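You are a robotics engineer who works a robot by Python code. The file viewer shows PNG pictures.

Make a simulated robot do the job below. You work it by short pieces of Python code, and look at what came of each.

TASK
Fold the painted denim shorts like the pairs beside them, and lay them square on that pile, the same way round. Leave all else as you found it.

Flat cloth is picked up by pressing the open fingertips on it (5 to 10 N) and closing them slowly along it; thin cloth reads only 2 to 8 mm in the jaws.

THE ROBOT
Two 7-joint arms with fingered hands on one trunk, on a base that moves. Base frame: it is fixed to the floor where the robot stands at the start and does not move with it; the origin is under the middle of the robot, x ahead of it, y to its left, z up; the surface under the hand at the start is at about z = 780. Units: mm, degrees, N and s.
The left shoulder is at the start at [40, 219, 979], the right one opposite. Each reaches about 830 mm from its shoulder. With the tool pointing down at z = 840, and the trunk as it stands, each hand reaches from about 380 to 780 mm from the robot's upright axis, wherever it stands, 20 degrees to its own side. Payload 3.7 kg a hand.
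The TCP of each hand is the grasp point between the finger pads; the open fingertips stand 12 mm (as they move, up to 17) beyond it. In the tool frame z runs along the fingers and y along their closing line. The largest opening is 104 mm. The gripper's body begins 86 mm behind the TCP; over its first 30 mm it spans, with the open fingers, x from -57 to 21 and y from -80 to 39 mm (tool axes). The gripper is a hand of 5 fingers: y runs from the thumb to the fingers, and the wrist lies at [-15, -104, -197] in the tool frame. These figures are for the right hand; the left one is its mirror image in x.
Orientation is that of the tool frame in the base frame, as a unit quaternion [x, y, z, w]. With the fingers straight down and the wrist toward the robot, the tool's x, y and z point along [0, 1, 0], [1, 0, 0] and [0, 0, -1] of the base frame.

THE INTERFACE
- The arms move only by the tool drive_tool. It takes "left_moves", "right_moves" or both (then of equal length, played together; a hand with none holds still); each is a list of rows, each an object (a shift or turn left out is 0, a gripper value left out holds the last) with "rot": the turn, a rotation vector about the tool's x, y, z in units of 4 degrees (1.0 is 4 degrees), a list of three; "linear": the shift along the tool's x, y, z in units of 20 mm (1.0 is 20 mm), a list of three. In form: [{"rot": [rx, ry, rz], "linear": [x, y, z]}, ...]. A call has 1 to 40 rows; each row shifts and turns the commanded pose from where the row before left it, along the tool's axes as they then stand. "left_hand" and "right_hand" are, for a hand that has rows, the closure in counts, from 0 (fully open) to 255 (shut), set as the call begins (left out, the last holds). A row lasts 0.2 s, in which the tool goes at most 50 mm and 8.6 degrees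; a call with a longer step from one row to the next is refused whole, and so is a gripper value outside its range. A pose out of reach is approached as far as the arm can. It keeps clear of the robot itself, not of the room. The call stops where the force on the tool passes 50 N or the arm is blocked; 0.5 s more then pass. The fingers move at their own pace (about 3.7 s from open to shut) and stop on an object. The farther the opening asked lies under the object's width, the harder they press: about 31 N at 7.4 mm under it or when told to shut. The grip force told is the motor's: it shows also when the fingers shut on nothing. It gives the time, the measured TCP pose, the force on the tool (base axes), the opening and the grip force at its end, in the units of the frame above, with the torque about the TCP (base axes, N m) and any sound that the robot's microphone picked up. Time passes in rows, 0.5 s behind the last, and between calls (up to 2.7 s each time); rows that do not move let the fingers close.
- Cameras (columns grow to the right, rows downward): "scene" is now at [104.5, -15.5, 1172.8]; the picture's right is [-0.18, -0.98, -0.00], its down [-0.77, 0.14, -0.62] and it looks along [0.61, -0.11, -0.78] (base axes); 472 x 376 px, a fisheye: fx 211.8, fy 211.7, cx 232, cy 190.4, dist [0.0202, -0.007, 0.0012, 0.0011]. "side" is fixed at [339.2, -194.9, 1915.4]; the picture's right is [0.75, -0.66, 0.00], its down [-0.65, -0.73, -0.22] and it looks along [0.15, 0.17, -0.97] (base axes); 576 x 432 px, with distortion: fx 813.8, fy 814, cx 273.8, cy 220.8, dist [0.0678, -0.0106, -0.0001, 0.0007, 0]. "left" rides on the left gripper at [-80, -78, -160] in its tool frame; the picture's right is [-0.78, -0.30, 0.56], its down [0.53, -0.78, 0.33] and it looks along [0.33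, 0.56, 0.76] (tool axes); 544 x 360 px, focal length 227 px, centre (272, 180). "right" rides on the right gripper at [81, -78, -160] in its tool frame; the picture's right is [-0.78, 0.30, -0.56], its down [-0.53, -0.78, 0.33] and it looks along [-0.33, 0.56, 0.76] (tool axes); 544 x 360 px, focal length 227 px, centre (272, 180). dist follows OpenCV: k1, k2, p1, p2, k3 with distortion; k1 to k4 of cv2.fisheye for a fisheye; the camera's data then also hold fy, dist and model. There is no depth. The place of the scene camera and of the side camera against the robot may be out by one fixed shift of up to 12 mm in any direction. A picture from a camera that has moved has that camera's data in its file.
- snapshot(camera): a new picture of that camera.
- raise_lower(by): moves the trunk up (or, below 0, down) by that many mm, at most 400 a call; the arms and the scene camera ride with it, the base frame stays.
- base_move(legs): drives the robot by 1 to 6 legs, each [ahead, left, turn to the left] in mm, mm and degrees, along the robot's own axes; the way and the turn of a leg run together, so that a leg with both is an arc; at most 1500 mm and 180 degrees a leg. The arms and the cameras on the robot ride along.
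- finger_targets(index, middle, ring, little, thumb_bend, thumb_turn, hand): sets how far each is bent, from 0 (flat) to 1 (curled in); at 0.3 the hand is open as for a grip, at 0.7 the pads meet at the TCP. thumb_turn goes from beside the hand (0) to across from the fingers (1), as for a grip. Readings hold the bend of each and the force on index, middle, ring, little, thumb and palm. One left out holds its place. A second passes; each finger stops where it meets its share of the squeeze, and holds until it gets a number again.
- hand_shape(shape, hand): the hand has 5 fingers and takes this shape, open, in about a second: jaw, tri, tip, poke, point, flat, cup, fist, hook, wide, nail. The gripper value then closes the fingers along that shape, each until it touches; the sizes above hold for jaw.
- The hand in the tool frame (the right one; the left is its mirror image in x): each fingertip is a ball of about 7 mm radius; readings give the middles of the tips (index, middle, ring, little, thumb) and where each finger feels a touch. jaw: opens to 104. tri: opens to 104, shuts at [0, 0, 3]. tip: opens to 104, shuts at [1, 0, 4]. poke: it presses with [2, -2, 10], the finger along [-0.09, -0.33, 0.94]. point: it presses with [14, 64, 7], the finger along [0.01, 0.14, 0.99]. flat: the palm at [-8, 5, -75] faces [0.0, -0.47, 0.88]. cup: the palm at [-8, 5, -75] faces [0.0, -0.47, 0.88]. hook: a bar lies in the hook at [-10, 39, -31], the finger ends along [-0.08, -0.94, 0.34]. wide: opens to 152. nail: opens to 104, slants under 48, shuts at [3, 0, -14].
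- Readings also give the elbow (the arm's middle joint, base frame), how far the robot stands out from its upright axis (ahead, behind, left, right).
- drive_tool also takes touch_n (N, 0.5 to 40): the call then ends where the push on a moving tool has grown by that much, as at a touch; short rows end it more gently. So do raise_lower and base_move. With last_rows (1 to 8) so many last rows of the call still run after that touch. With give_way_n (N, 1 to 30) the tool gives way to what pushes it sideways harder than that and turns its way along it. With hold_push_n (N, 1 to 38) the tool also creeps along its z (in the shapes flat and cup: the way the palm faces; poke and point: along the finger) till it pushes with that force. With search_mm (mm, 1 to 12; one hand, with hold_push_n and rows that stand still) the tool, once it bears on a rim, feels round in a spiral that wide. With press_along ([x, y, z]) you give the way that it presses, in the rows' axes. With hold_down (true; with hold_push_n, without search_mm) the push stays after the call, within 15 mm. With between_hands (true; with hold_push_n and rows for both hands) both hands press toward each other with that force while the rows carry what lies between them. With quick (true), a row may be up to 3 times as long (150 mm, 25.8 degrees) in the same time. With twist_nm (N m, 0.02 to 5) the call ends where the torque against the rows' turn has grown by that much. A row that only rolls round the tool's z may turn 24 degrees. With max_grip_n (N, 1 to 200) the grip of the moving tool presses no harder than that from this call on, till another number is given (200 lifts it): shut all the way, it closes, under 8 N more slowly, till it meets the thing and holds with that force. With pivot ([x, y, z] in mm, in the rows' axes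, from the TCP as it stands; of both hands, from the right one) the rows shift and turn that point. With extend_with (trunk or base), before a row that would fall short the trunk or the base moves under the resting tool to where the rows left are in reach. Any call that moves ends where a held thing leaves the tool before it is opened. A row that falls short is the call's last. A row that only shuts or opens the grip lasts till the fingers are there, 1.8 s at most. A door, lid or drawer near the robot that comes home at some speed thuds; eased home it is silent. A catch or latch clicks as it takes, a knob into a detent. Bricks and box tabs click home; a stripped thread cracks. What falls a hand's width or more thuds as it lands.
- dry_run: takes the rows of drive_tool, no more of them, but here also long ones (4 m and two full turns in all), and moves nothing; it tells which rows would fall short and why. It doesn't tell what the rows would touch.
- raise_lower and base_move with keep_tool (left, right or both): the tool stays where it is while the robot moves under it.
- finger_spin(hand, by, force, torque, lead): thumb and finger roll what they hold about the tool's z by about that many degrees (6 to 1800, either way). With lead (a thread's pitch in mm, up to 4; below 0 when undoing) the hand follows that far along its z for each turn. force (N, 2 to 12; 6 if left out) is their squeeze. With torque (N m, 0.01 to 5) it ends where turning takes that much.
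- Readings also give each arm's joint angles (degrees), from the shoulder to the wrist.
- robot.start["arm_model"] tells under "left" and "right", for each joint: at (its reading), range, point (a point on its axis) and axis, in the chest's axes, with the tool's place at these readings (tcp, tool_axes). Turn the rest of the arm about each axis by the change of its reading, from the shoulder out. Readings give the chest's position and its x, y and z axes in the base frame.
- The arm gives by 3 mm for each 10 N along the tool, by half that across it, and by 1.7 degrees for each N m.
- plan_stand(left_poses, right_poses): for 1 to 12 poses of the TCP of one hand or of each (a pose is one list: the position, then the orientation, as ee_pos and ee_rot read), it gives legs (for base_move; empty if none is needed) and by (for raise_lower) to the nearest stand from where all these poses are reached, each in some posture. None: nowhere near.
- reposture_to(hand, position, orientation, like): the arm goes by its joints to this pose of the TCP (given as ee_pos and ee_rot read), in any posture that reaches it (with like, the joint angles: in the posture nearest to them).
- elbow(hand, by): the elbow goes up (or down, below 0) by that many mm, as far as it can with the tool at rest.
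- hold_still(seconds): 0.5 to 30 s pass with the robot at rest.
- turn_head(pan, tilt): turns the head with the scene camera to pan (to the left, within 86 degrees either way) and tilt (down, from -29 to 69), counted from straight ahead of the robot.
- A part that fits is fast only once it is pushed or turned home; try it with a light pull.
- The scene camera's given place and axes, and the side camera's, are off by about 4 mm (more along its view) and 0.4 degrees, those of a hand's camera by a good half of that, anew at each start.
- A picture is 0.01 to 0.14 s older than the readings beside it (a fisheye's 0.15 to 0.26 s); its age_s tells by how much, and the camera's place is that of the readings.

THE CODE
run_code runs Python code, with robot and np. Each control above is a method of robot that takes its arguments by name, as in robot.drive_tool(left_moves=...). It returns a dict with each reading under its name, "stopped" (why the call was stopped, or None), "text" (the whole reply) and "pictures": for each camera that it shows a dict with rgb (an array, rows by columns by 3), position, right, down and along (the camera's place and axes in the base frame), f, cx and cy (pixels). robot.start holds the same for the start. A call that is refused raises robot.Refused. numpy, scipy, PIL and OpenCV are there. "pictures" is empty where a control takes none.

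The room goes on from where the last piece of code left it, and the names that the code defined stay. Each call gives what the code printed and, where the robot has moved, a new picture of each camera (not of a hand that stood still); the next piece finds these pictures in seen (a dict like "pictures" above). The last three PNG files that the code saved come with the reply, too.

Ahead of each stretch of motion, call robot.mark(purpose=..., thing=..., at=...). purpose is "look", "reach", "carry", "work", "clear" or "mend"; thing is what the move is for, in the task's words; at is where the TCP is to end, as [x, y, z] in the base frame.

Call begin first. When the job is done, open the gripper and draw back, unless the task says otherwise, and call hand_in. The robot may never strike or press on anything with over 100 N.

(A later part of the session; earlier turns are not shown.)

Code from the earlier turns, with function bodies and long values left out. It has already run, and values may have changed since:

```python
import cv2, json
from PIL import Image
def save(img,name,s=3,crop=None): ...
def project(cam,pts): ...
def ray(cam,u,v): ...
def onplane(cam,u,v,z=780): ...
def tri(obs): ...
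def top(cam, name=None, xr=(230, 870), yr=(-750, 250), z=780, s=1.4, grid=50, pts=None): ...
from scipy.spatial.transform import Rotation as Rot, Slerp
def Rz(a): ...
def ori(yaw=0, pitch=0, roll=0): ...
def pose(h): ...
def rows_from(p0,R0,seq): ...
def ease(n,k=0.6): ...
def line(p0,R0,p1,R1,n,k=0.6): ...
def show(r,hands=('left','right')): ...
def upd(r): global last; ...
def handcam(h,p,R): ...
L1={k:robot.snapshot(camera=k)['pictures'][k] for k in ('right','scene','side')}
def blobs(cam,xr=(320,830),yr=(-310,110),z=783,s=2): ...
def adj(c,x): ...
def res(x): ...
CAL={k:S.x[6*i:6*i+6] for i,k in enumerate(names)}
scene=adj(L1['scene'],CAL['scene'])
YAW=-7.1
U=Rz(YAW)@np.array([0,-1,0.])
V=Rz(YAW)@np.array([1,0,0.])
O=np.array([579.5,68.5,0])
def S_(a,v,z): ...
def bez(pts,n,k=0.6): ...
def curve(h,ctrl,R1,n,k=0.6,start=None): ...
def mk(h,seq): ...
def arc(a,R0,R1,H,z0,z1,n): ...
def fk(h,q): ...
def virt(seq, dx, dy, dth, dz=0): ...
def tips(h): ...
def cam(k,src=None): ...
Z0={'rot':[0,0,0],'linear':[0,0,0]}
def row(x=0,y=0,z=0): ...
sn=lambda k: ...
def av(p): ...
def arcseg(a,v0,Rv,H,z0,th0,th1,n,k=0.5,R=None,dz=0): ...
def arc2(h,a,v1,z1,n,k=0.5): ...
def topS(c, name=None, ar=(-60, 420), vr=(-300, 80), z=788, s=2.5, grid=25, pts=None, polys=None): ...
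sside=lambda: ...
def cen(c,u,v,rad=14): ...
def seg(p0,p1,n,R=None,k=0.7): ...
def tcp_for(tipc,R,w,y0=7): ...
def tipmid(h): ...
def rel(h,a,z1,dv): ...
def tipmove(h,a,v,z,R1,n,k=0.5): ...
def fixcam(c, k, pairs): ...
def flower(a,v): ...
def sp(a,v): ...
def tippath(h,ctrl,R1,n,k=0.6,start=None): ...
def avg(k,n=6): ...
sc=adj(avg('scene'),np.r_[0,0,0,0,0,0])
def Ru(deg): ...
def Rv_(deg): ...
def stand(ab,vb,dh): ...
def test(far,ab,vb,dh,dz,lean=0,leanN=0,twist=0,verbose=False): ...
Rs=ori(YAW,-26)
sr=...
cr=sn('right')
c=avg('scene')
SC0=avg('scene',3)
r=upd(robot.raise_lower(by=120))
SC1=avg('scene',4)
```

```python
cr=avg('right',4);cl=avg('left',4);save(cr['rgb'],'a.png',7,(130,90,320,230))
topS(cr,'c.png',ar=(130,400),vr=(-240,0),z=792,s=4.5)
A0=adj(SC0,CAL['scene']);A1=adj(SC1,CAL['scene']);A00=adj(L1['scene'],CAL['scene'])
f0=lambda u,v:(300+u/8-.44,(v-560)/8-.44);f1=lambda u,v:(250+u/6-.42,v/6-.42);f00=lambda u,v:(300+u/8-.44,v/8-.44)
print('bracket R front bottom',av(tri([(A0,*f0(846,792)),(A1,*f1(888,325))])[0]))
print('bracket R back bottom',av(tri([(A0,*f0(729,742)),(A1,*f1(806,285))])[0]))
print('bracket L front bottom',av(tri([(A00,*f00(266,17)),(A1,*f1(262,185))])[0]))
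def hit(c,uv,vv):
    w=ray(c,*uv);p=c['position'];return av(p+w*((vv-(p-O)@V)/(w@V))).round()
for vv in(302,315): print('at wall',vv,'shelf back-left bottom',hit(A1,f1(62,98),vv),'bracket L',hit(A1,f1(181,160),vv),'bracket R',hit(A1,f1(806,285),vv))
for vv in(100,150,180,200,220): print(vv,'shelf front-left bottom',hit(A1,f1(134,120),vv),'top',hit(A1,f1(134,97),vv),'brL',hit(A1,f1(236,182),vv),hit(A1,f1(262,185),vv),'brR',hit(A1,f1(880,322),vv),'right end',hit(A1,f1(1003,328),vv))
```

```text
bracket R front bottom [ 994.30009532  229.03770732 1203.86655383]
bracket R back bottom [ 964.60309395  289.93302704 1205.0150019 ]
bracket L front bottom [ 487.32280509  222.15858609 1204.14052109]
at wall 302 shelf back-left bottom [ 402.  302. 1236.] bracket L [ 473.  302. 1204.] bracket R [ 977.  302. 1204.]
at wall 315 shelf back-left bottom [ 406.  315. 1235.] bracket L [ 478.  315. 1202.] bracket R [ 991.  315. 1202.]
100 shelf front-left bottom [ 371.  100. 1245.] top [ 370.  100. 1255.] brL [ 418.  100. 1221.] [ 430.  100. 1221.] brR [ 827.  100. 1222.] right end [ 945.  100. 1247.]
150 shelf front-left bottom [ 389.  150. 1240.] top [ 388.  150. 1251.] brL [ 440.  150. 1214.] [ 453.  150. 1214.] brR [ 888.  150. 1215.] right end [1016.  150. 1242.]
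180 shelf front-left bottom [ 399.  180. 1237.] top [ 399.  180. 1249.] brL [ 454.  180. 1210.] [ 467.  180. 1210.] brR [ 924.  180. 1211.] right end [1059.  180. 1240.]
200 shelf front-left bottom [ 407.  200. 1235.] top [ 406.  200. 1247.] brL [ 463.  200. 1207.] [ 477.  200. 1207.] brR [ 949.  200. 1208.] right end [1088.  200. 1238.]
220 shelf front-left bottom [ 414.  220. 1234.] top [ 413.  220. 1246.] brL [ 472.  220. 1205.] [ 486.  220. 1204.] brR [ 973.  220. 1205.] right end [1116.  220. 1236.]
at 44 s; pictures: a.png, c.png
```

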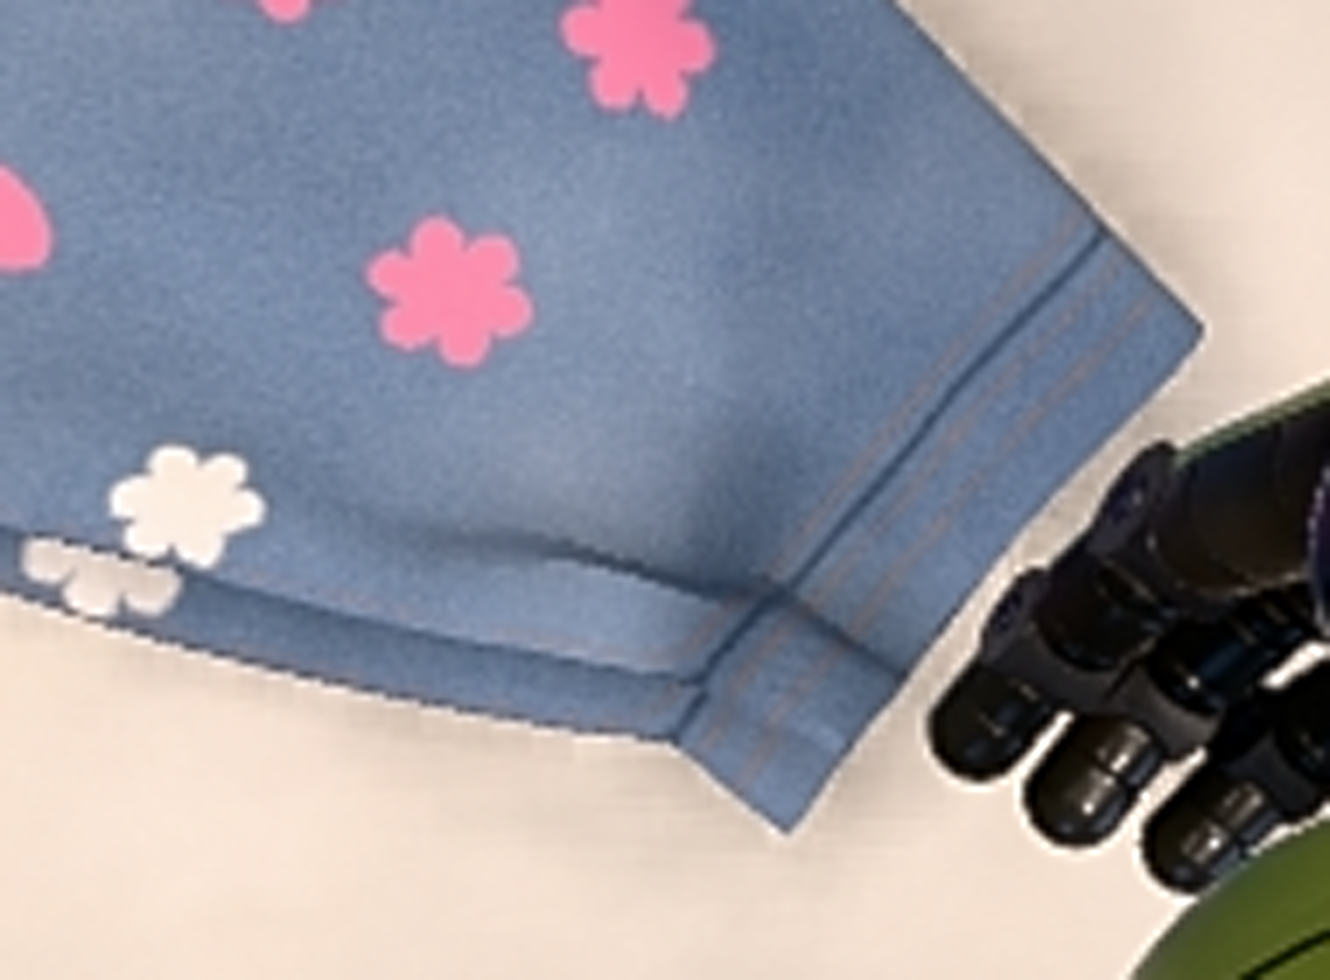

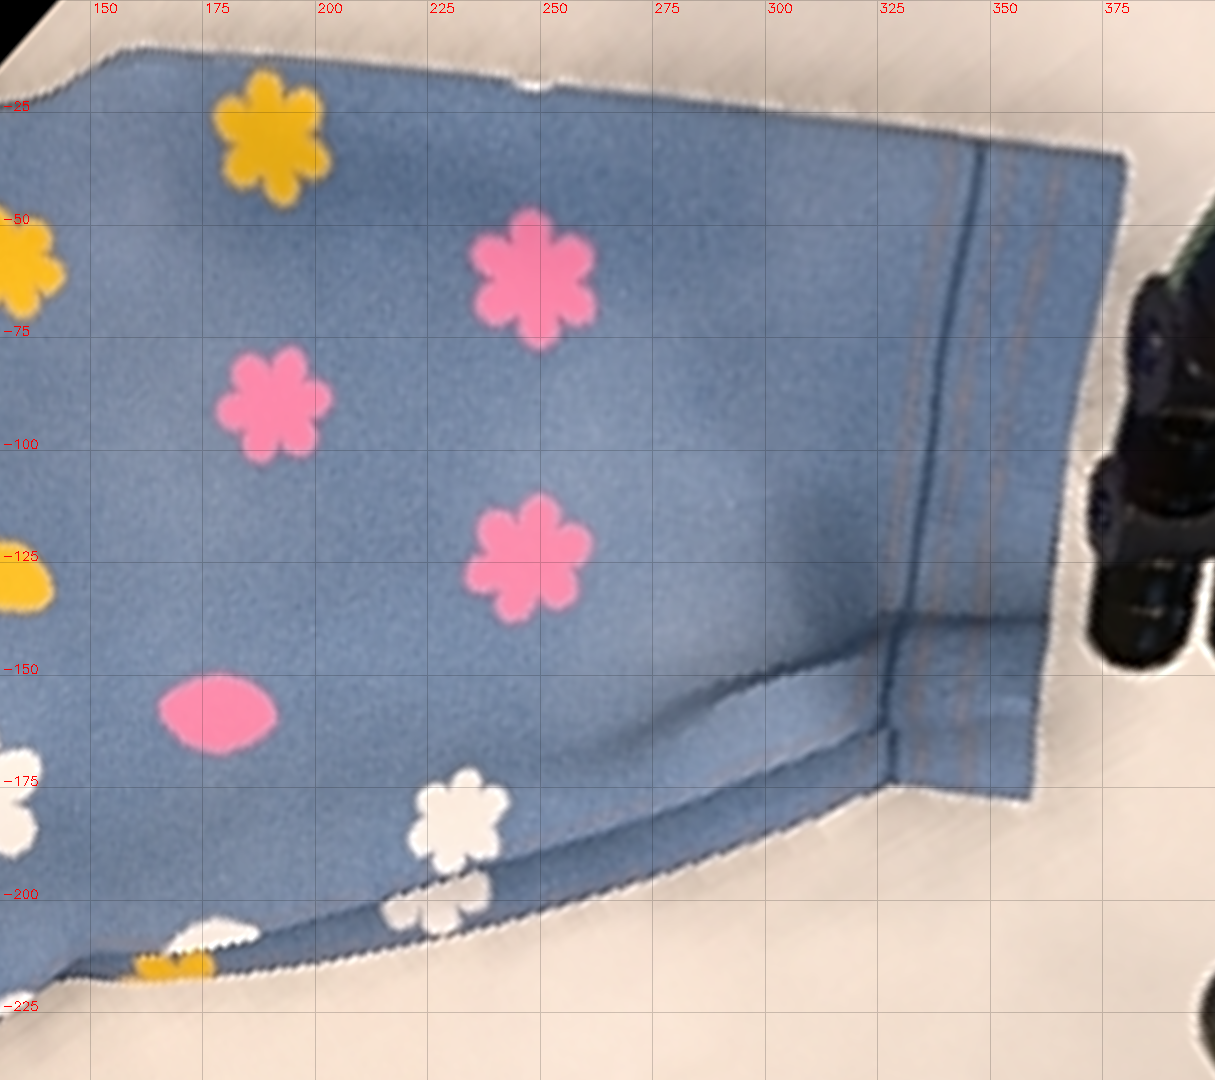

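```python
PY=-5.7
up=np.array([np.cos(np.radians(PY)),np.sin(np.radians(PY))]);vp=np.array([-up[1],up[0]]);Q=np.array([165,-14.7])
def K_(du,dv,z): q=Q+du*up+dv*vp;return S_(q[0],q[1],z)
RL=ori(YAW+PY-90);RR=ori(YAW+PY+90)
VF,VN=-33,-172
def approach(h,tgt,R1,n=18):
    p0,R0=pose(h);s=Slerp([0,1],Rot.from_matrix([R0,R1]));out=[]
    side_=-1 if h=='left' else 1
    mid=tgt+U*side_*110;mid[2]=p0[2]
    ps=bez([p0,mid,tgt+[0,0,50]+U*side_*20,tgt],400,0)
    for i,t in enumerate(ease(n,0.5)):
        tr=min(1,t*1.12);tp=t**1.25
        out.append((ps[min(399,int(tp*399.99))],s(tr).as_matrix()))
    return out
def Rhand(h,pitch,twist,lean): return Ru(lean)@Rz(twist)@ori(YAW+(-90 if h=='left' else 90),pitch)
def wrist(h,p,R): return av(p+R@np.array([15 if h=='left' else -15,-104,-197]))
def laydown(PL,PR):
    L=[(S_(725,219,1035),Rhand('left',*PL[0])),(S_(725,219,1000),Rhand('left',*PL[0])),(S_(640,219,915),Rhand('left',*PL[1])),(S_(560,219,840),Rhand('left',*PL[2])),(S_(500,205,880),Rhand('left',*PL[2]))]
    R_=[(S_(725,80,1035),Rhand('right',*PR[0])),(S_(725,80,1000),Rhand('right',*PR[0])),(S_(640,80,915),Rhand('right',*PR[1])),(S_(560,80,840),Rhand('right',*PR[2])),(S_(500,66,880),Rhand('right',*PR[2]))]
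    return L,R_
def test2(ab,vb,dh,PL,PR,dz=0):
    L,R_=laydown(PL,PR);seqs={}
    for h,b,v,R in(('left',L,VF,RL),('right',R_,VN,RR)):
        s=approach(h,K_(0,v,830),R,12)+[(K_(0,v,797),R),(K_(0,v,900),R),(K_(0,v,1035),R)]
        vb_=virt(b,*stand(ab,vb,dh),dz)
        s+=line(*s[-1],*vb_[0],6,0)+vb_[1:];seqs[h]=s
    print((ab,vb,dh,PL,PR),'\n  ',robot.dry_run(left_moves=mk('left',seqs['left']),right_moves=mk('right',seqs['right']))['text'].split('\nleft fing')[0])
    print('   wrists L',[wrist('left',*q).round().tolist() for q in L[::3]],'R',[wrist('right',*q).round().tolist() for q in R_[::3]])
test2(490,-445,-15,[(30,20,10),(30,15,5),(30,10,0)],[(0,0,0),(-5,0,0),(-15,0,0)])
test2(490,-450,-20,[(25,15,10),(25,10,5),(25,5,5)],[(0,0,0),(-5,0,0),(-15,0,0)])
test2(500,-460,-15,[(25,20,15),(25,15,10),(25,10,5)],[(0,0,0),(-5,0,0),(-15,0,0)])
```

```text
(490, -445, -15, [(30, 20, 10), (30, 15, 5), (30, 10, 0)], [(0, 0, 0), (-5, 0, 0), (-15, 0, 0)]) 
   every row is in reach
   wrists L [[543.0, 149.0, 1143.0], [372.0, 201.0, 959.0]] R [[829.0, 95.0, 1232.0], [609.0, 95.0, 1057.0]]
(490, -450, -20, [(25, 15, 10), (25, 10, 5), (25, 5, 5)], [(0, 0, 0), (-5, 0, 0), (-15, 0, 0)]) 
   every row is in reach
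   wrists L [[550.0, 165.0, 1162.0], [382.0, 207.0, 974.0]] R [[829.0, 95.0, 1232.0], [609.0, 95.0, 1057.0]]
(500, -460, -15, [(25, 20, 15), (25, 15, 10), (25, 10, 5)], [(0, 0, 0), (-5, 0, 0), (-15, 0, 0)]) 
   every row is in reach
   wrists L [[553.0, 139.0, 1153.0], [383.0, 191.0, 973.0]] R [[829.0, 95.0, 1232.0], [609.0, 95.0, 1057.0]]
at 44 s; pictures: scene, side
```

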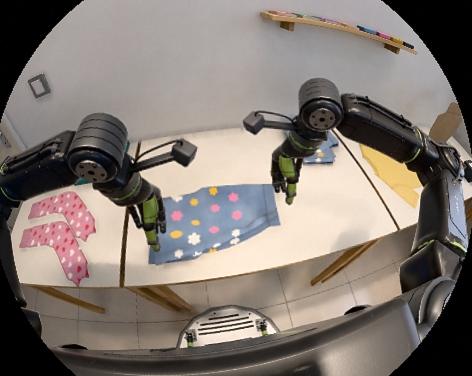

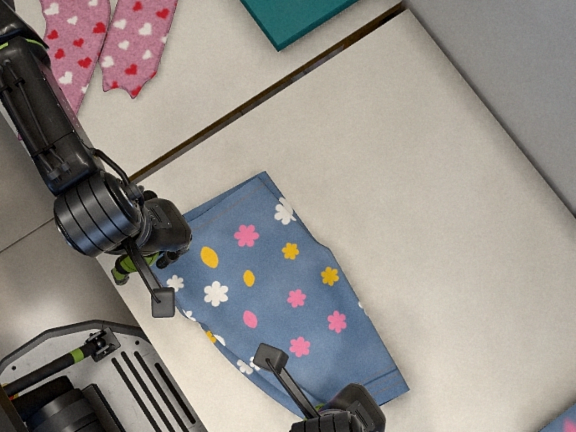

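```python
def spheres(h,w=80):
    s=[((81,-78,-160),26),((50,-80,-160),12),((20,-80,-160),15),((-15,-104,-197),60),((-15,-70,-152),45),((-15,-40,-120),35)]
    for x in(8,-15,-42):
        s+=[((x,22,-100),20),((x,0,-105),22),((x,w/2+12,-50),14),((x,w/2+7,0),10)]
    s+=[((0,-w/2-12,-50),16),((0,-w/2-7,0),10),((5,-45,-85),20)]
    c=np.array([q[0] for q in s],float);r=np.array([q[1] for q in s])
    if h=='left': c[:,0]*=-1
    return c,r
def gap(L,R_,w=80):
    cl_,rl=spheres('left',w);cr_,rr=spheres('right',w);o=[]
    for (p,A),(q,B_) in zip(L,R_):
        a=p+cl_@A.T;b=q+cr_@B_.T
        o.append((np.linalg.norm(a[:,None]-b[None],axis=2)-rl[:,None]-rr[None]).min())
    return np.round(o)
sl=approach('left',K_(0,VF,828),RL,20);sr=approach('right',K_(0,VN,828),RR,20)
g=gap(sl,sr);print(g)
print(gap(*laydown([(25,15,10),(25,10,5),(25,5,5)],[(0,0,0),(-5,0,0),(-15,0,0)]),w=10))
ml,mr=mk('left',sl),mk('right',sr)
print(max(np.linalg.norm(m['rot'])*4 for m in ml+mr))
d=robot.dry_run(left_moves=ml,right_moves=mr)['text'];print(d)
if d.startswith('every') and g.min()>12:
    r=upd(robot.drive_tool(left_moves=ml,right_moves=mr,left_hand=59,right_hand=59));show(r)
    cl,cr=sn('left'),sn('right');T=np.r_[tips('left'),tips('right')]
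    topS(cl,'a.png',ar=(20,320),vr=(-260,20),z=792,s=3.5,pts=T);topS(cr,'b.png',ar=(20,320),vr=(-260,20),z=792,s=3.5,pts=T)
```

```text
[72. 71. 70. 71. 73. 77. 83. 93. 78. 65. 56. 41. 35. 40. 40. 41. 43. 45.
 43. 38.]
[23. 23. 32. 35. 35.]
7.096240572021216
every row is in reach
left fingertips at the last pose, as now bent (base frame): [[500.0, -111.0, 824.0], [517.0, -115.0, 824.0], [534.0, -119.0, 828.0], [548.0, -124.0, 840.0], [518.0, -59.0, 825.0]]
right fingertips at the last pose, as now bent (base frame): [[379.0, -28.0, 825.0], [395.0, -31.0, 825.0], [412.0, -34.0, 829.0], [427.0, -37.0, 841.0], [372.0, -83.0, 826.0]]
t 48.4 stopped: None
left [511.8, -86.3, 828.4] y [-0.22 -0.97  0.  ] z [ 0. -0. -1.] F [0.1, 0.1, 0.3] open 80.0 grip 0.1 ff [0.0, 0.1, 0.1, 0.1, 0.0, 0.0] 
   j [71.1, 21.5, -72.9, 77.8, 96.8, -68.7, -47.0] elb [383.9, 255.9, 1005.0]
right [378.7, -55.6, 828.9] y [ 0.22  0.97 -0.  ] z [ 0. -0. -1.] F [-0.1, 0.1, 0.2] open 79.5 grip 0.1 ff [0.1, 0.0, 0.1, 0.0, 0.0, 0.0] 
   j [69.9, 34.5, -81.0, 117.5, 76.1, -58.4, -3.6] elb [268.1, -435.0, 1007.1]
at 48 s; pictures: scene, right, left, side, a.png, b.png
```

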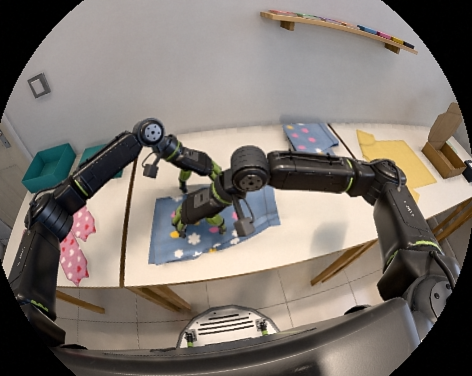

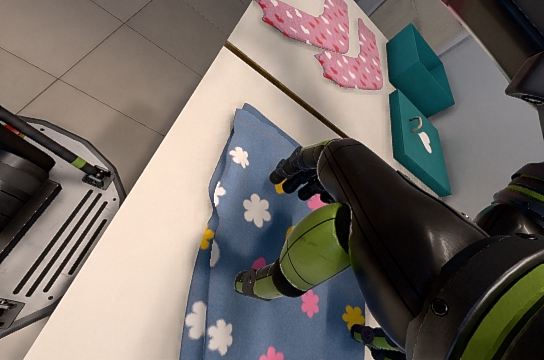

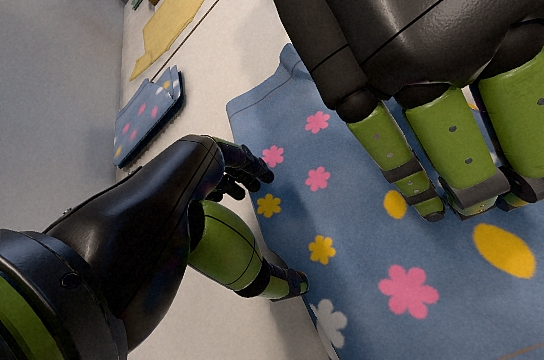

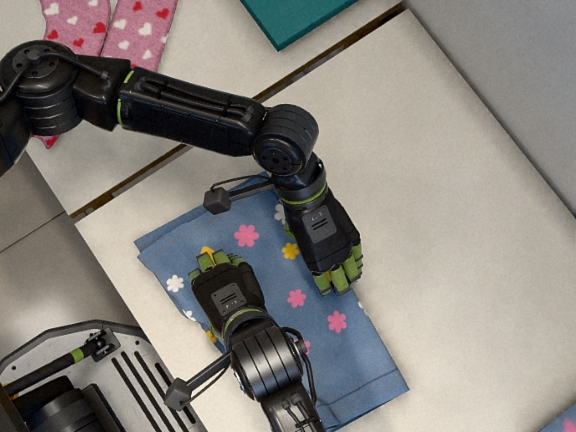

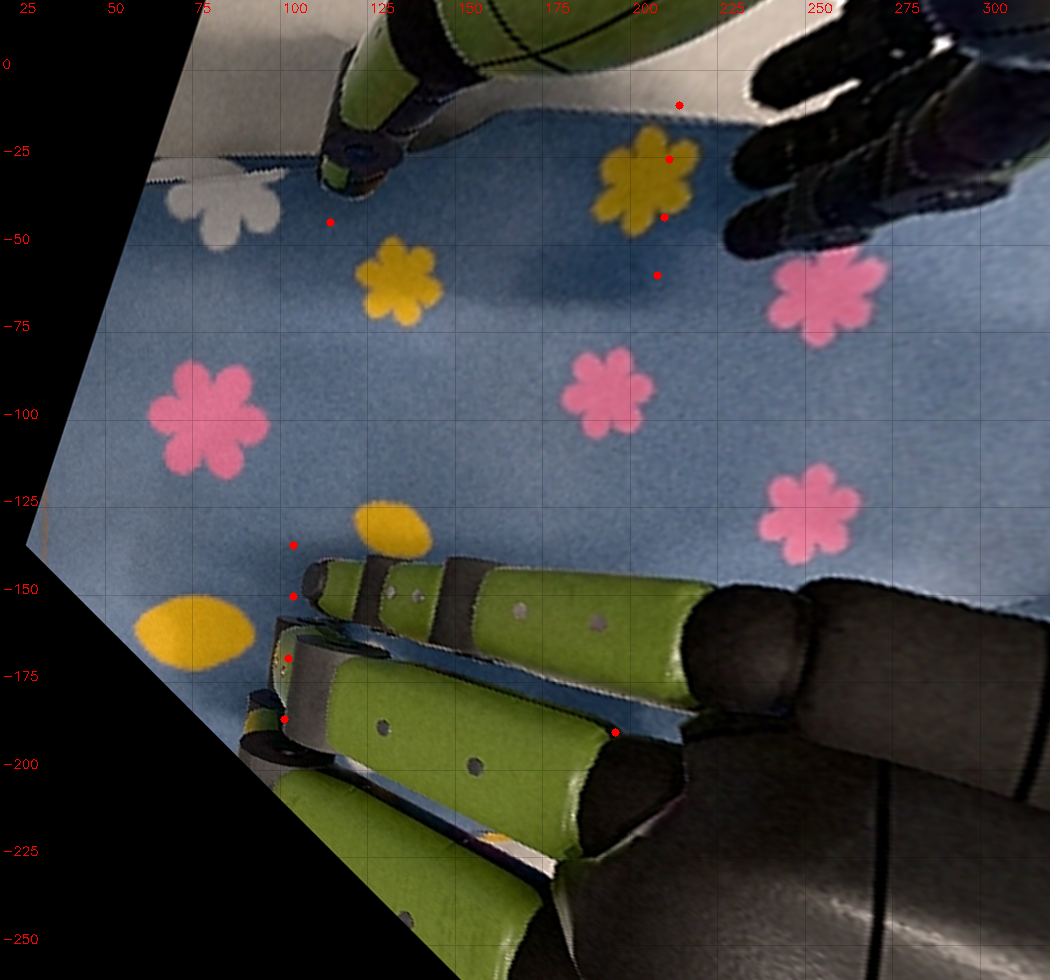

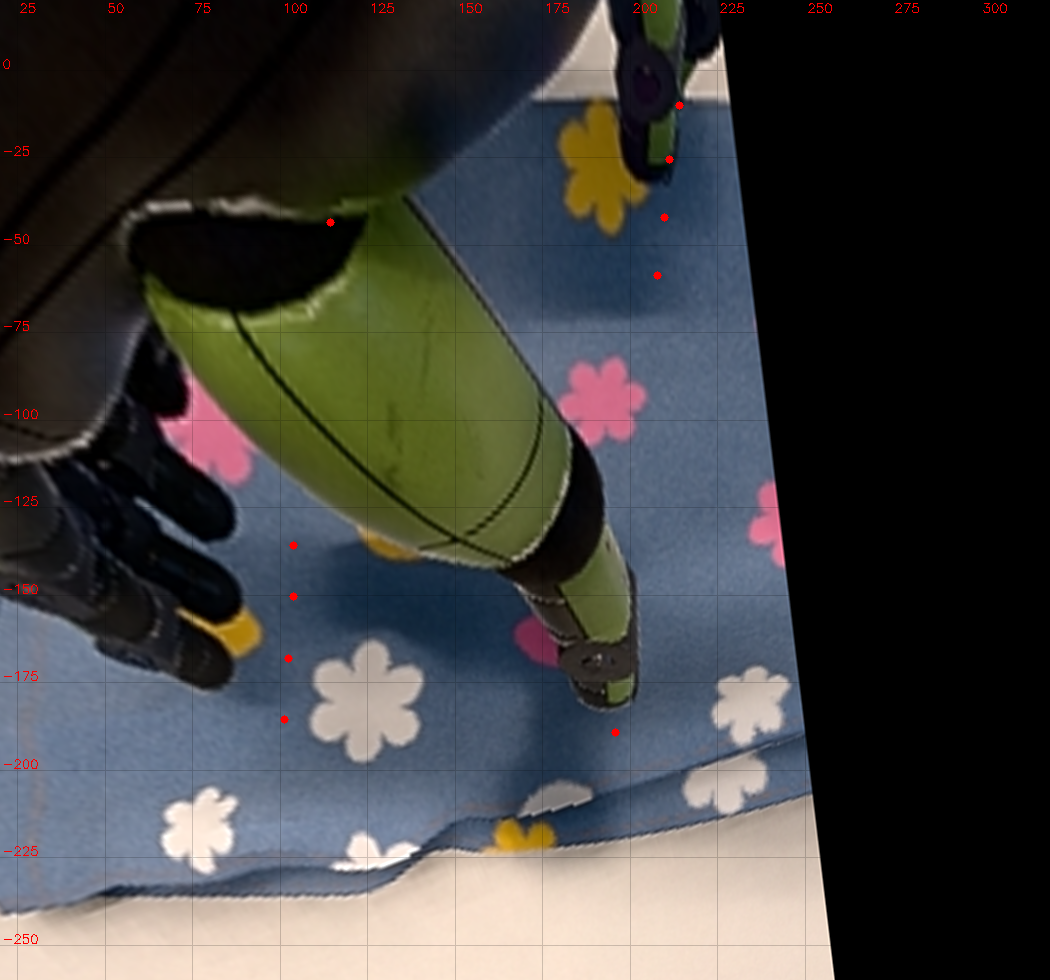

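```python
robot.mark(purpose='reach',thing='crotch line of the half-folded denim shorts',at=[512,-88,801])
r=upd(robot.drive_tool(left_moves=[row(y=2,z=8),row(y=1,z=5)]+[Z0]*7,right_moves=[row(z=9),row(z=7)]+[Z0]*7,hold_push_n=8));show(r)
print(r['left_moment'],r['right_moment'])
```

```text
t 50.7 stopped: None
left [511.2, -89.4, 797.1] y [-0.22 -0.98  0.01] z [ 0.   -0.01 -1.  ] F [0.4, 0.6, 7.3] open 79.5 grip 0.0 ff [0.1, 0.0, 0.0, 0.0, 0.0, 0.0] 
   j [67.8, 20.6, -73.3, 75.7, 95.3, -66.3, -49.7] elb [379.0, 251.9, 987.9]
right [378.2, -54.5, 794.2] y [0.22 0.97 0.  ] z [ 0.01  0.   -1.  ] F [-0.9, -0.8, 9.2] open 81.8 grip 0.1 ff [0.1, 0.0, 0.0, 0.0, 0.0, 0.0] 
   j [65.7, 34.4, -83.0, 115.5, 71.9, -55.0, -5.5] elb [261.0, -434.0, 988.1]
[-0.13, 0.01, 0.0] [-0.12, -0.02, -0.04]
at 51 s; pictures: scene, right, left, side
```

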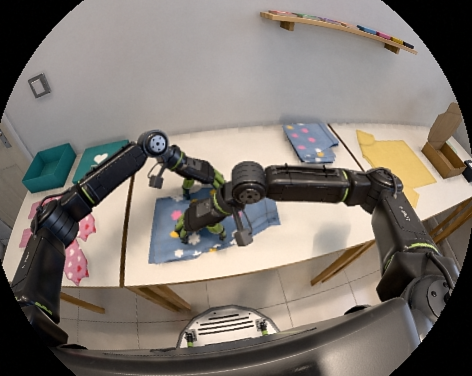

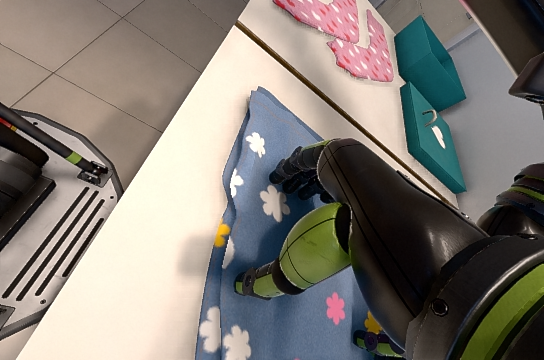

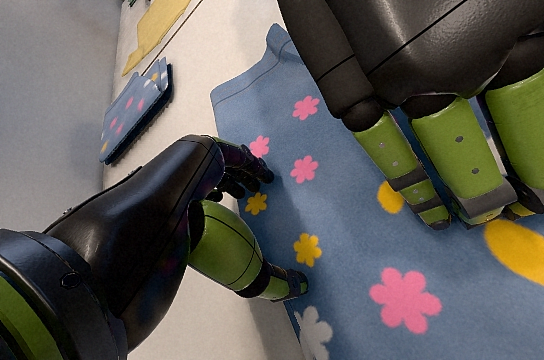

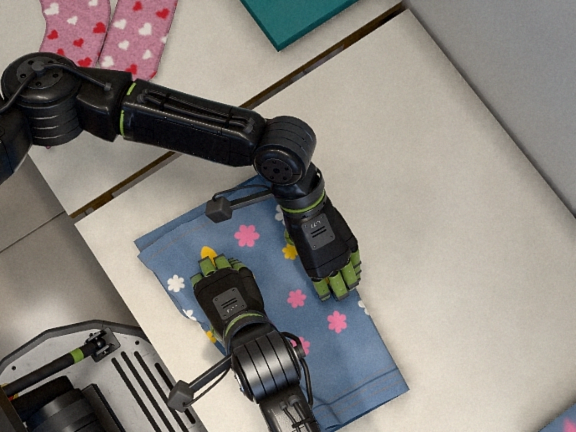

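```python
robot.mark(purpose='work',thing='pinch the crotch line of the denim shorts',at=[511,-89,797])
r=upd(robot.drive_tool(left_moves=[Z0]*16,right_moves=[Z0]*16,left_hand=255,right_hand=255,hold_push_n=8));show(r)
print(r['left_fingertips'],r['right_fingertips'])
cl,cr=sn('left'),sn('right');save(cl['rgb'],'a.png',3,(170,0,544,360));save(cr['rgb'],'b.png',4,(130,60,400,360));topS(sside(),'c.png')
```

```text
t 57.7 stopped: None
left [510.4, -89.7, 798.8] y [-0.22 -0.97  0.  ] z [ 0. -0. -1.] F [-0.8, 1.3, 7.8] open 0.0 grip 31.0 ff [0.0, 0.0, 0.0, 0.0, 0.0, 0.1] 
   j [68.0, 20.5, -73.3, 76.0, 95.1, -66.6, -49.2] elb [378.9, 250.9, 989.0]
right [380.9, -55.2, 796.7] y [0.22 0.97 0.01] z [ 0.01  0.01 -1.  ] F [3.7, -0.8, 8.0] open 6.4 grip 31.3 ff [0.0, 0.0, 0.0, 0.1, 0.0, 0.0] 
   j [66.0, 34.5, -82.8, 115.5, 72.1, -55.0, -5.9] elb [261.0, -433.9, 988.9]
[[-6.1, 0.7, 3.1], [10.4, 1.7, 3.8], [28.3, 0.3, -0.2], [42.8, 1.8, -11.8], [0.2, -15.5, 2.5]] [[5.2, 18.0, 3.0], [-11.0, 8.9, 5.5], [-28.5, 8.0, 0.8], [-41.8, 9.2, -11.3], [2.7, -3.1, 0.8]]
at 58 s; pictures: scene, right, left, side, a.png, b.png, c.png
```

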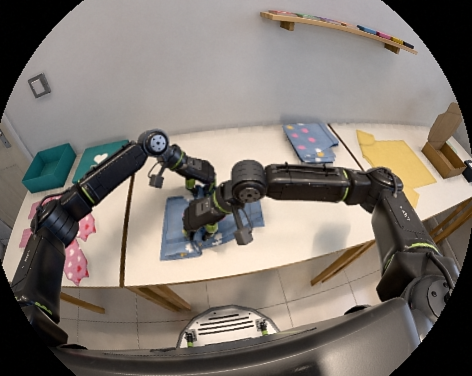

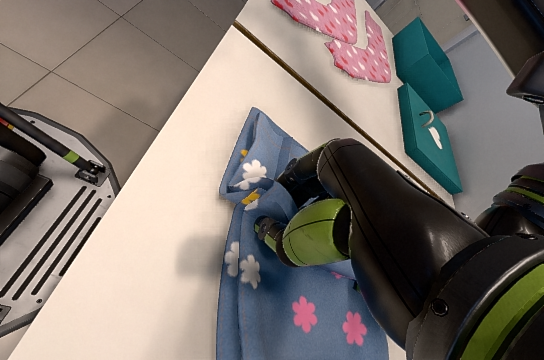

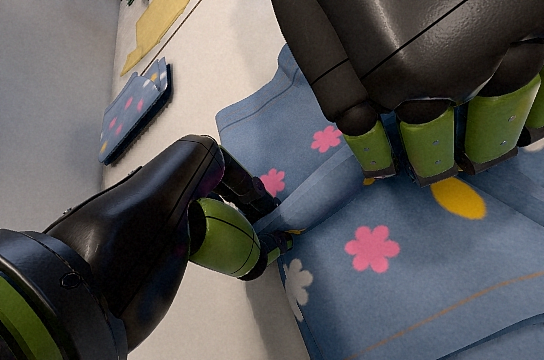

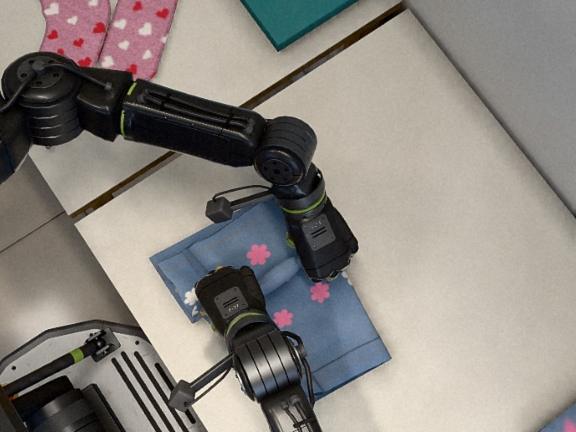

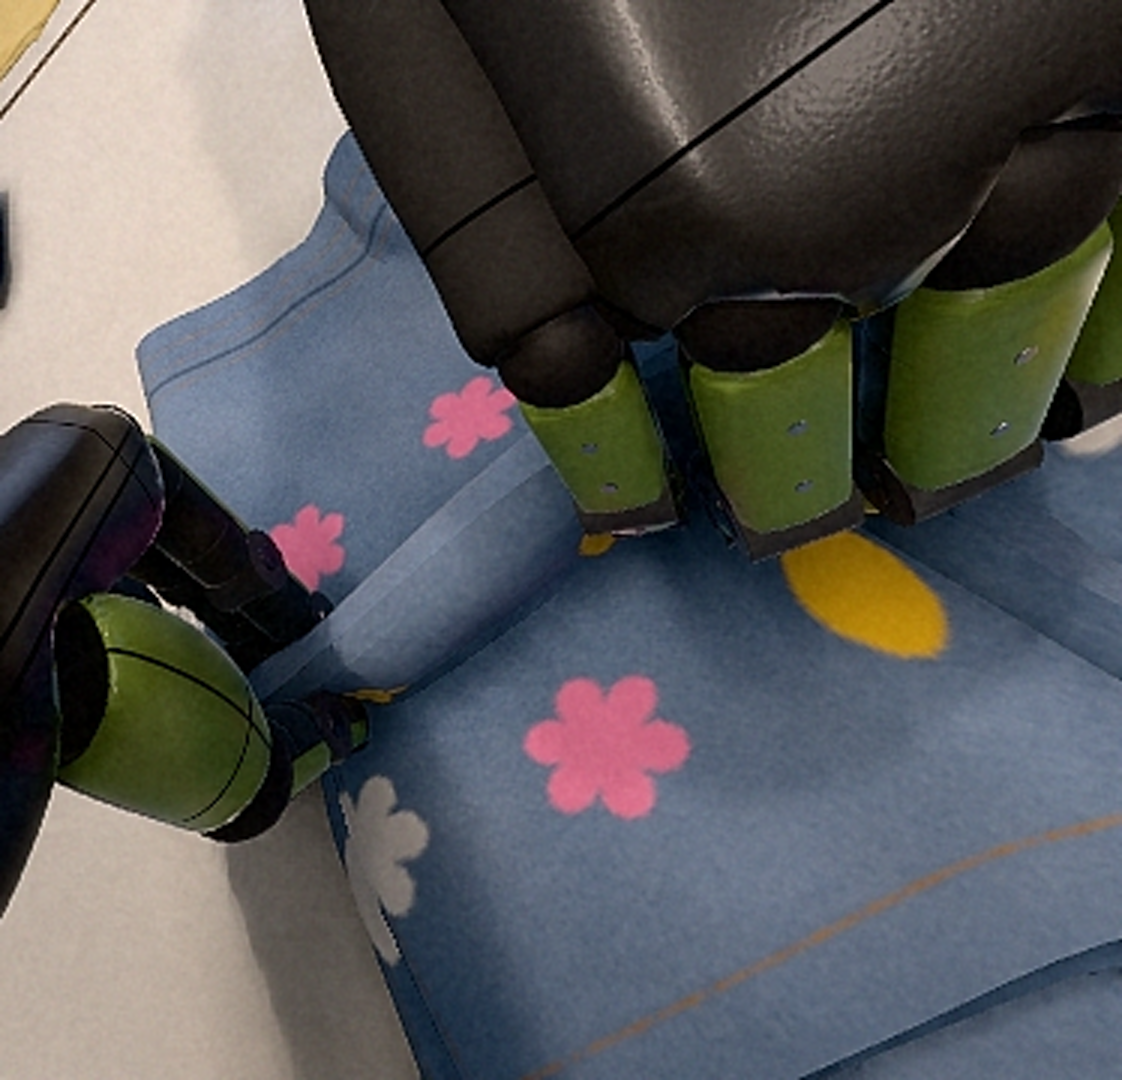

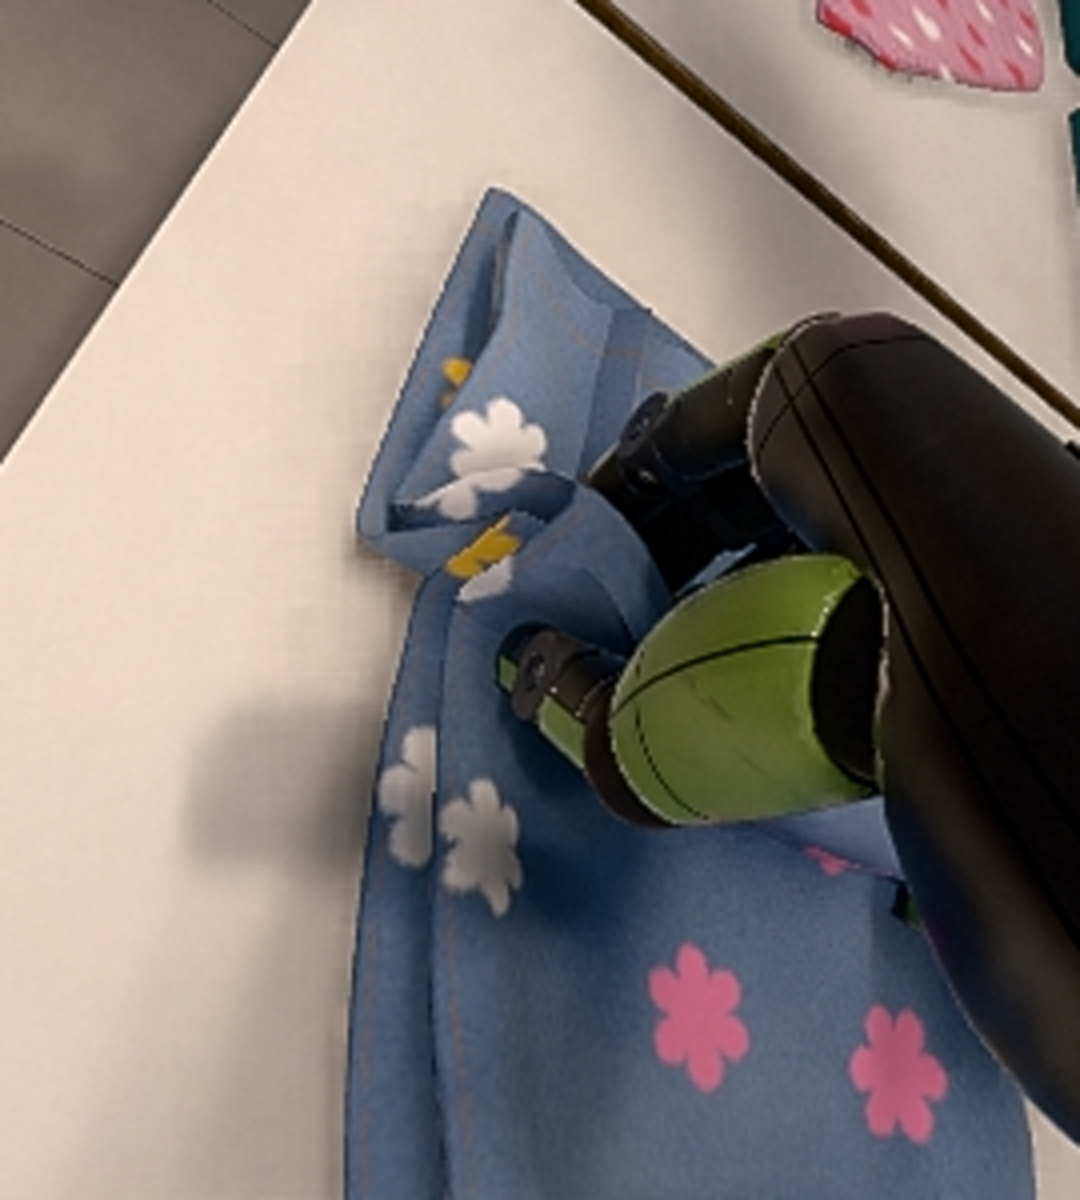

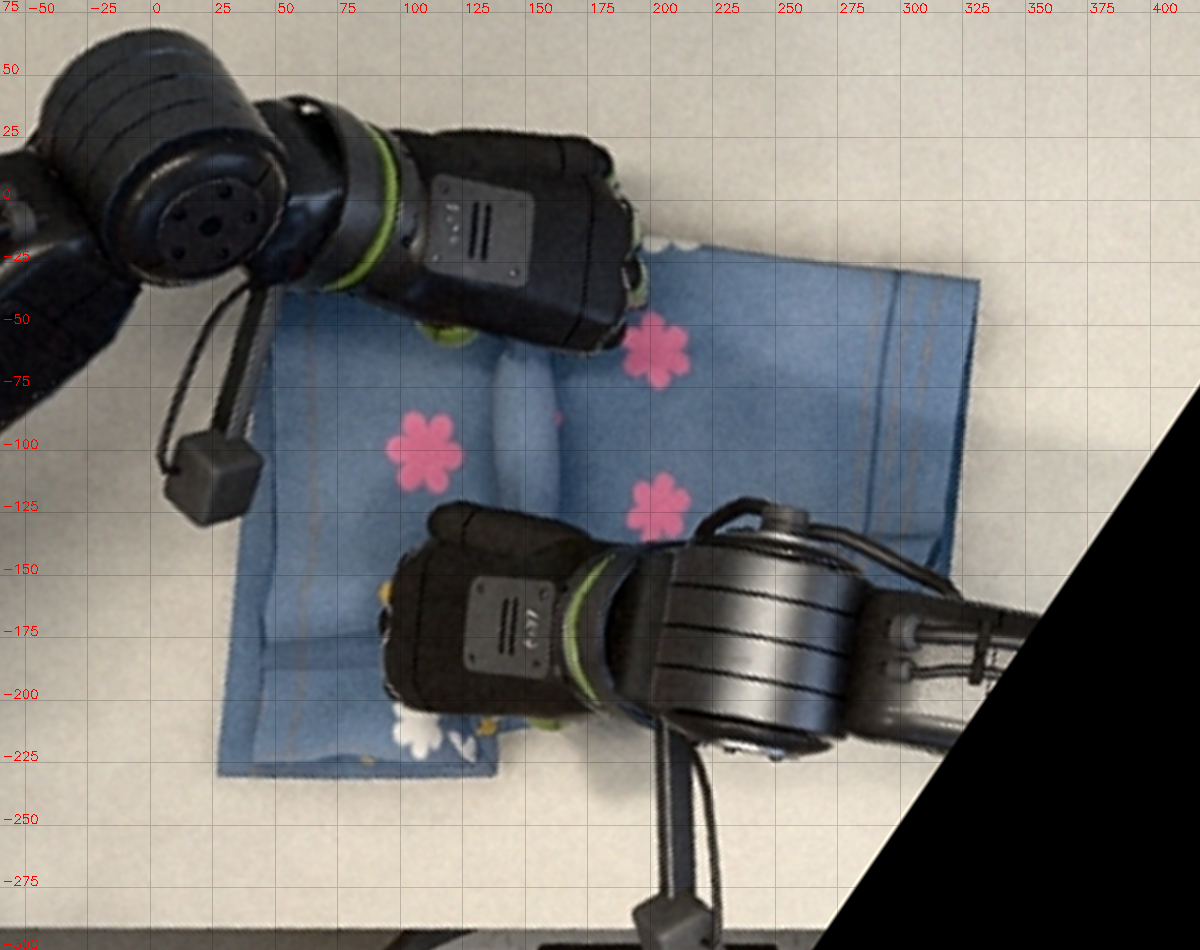

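```python
pl,Rl=pose('left');pr,Rr=pose('right');print(av(pl),av(pr))
robot.mark(purpose='carry',thing='denim shorts, hung by the crotch line, to the pile',at=[float(x) for x in S_(560,219,840).round()])
sl=seg(pl,pl+[0,0,110],10,Rl,0.6);sr=seg(pr,pr+[-2,0,111],10,Rr,0.6)
r=upd(robot.drive_tool(left_moves=mk('left',sl),right_moves=mk('right',sr)));show(r)
cl,cr=sn('left'),sn('right');save(cl['rgb'],'a.png',3,(170,0,544,360));save(cr['rgb'],'b.png',4,(130,60,400,360));save(avg('scene',3)['rgb'],'c.png',7,(120,120,320,280))
```

```text
[165.52777462 -49.01638329 798.8       ] [ 147.298714   -181.78762019  796.7       ]
t 60.2 stopped: None
left [510.1, -88.9, 904.0] y [-0.22 -0.97  0.  ] z [-0. -0. -1.] F [-4.0, 0.4, -0.3] open 0.0 grip 31.1 ff [0.0, 0.0, 0.0, 0.0, 0.0, 0.0] 
   j [77.7, 21.1, -69.4, 79.5, 99.6, -75.1, -41.6] elb [393.2, 253.1, 1039.9]
right [378.4, -55.0, 903.5] y [0.22 0.97 0.  ] z [ 0.01  0.   -1.  ] F [4.2, -0.2, -0.5] open 5.8 grip 30.9 ff [0.0, 0.0, 0.0, 0.0, 0.0, 0.1] 
   j [76.9, 33.7, -74.4, 119.3, 84.4, -65.3, -0.7] elb [280.0, -434.2, 1040.8]
at 63 s; pictures: scene, right, left, side, a.png, b.png, c.png
```

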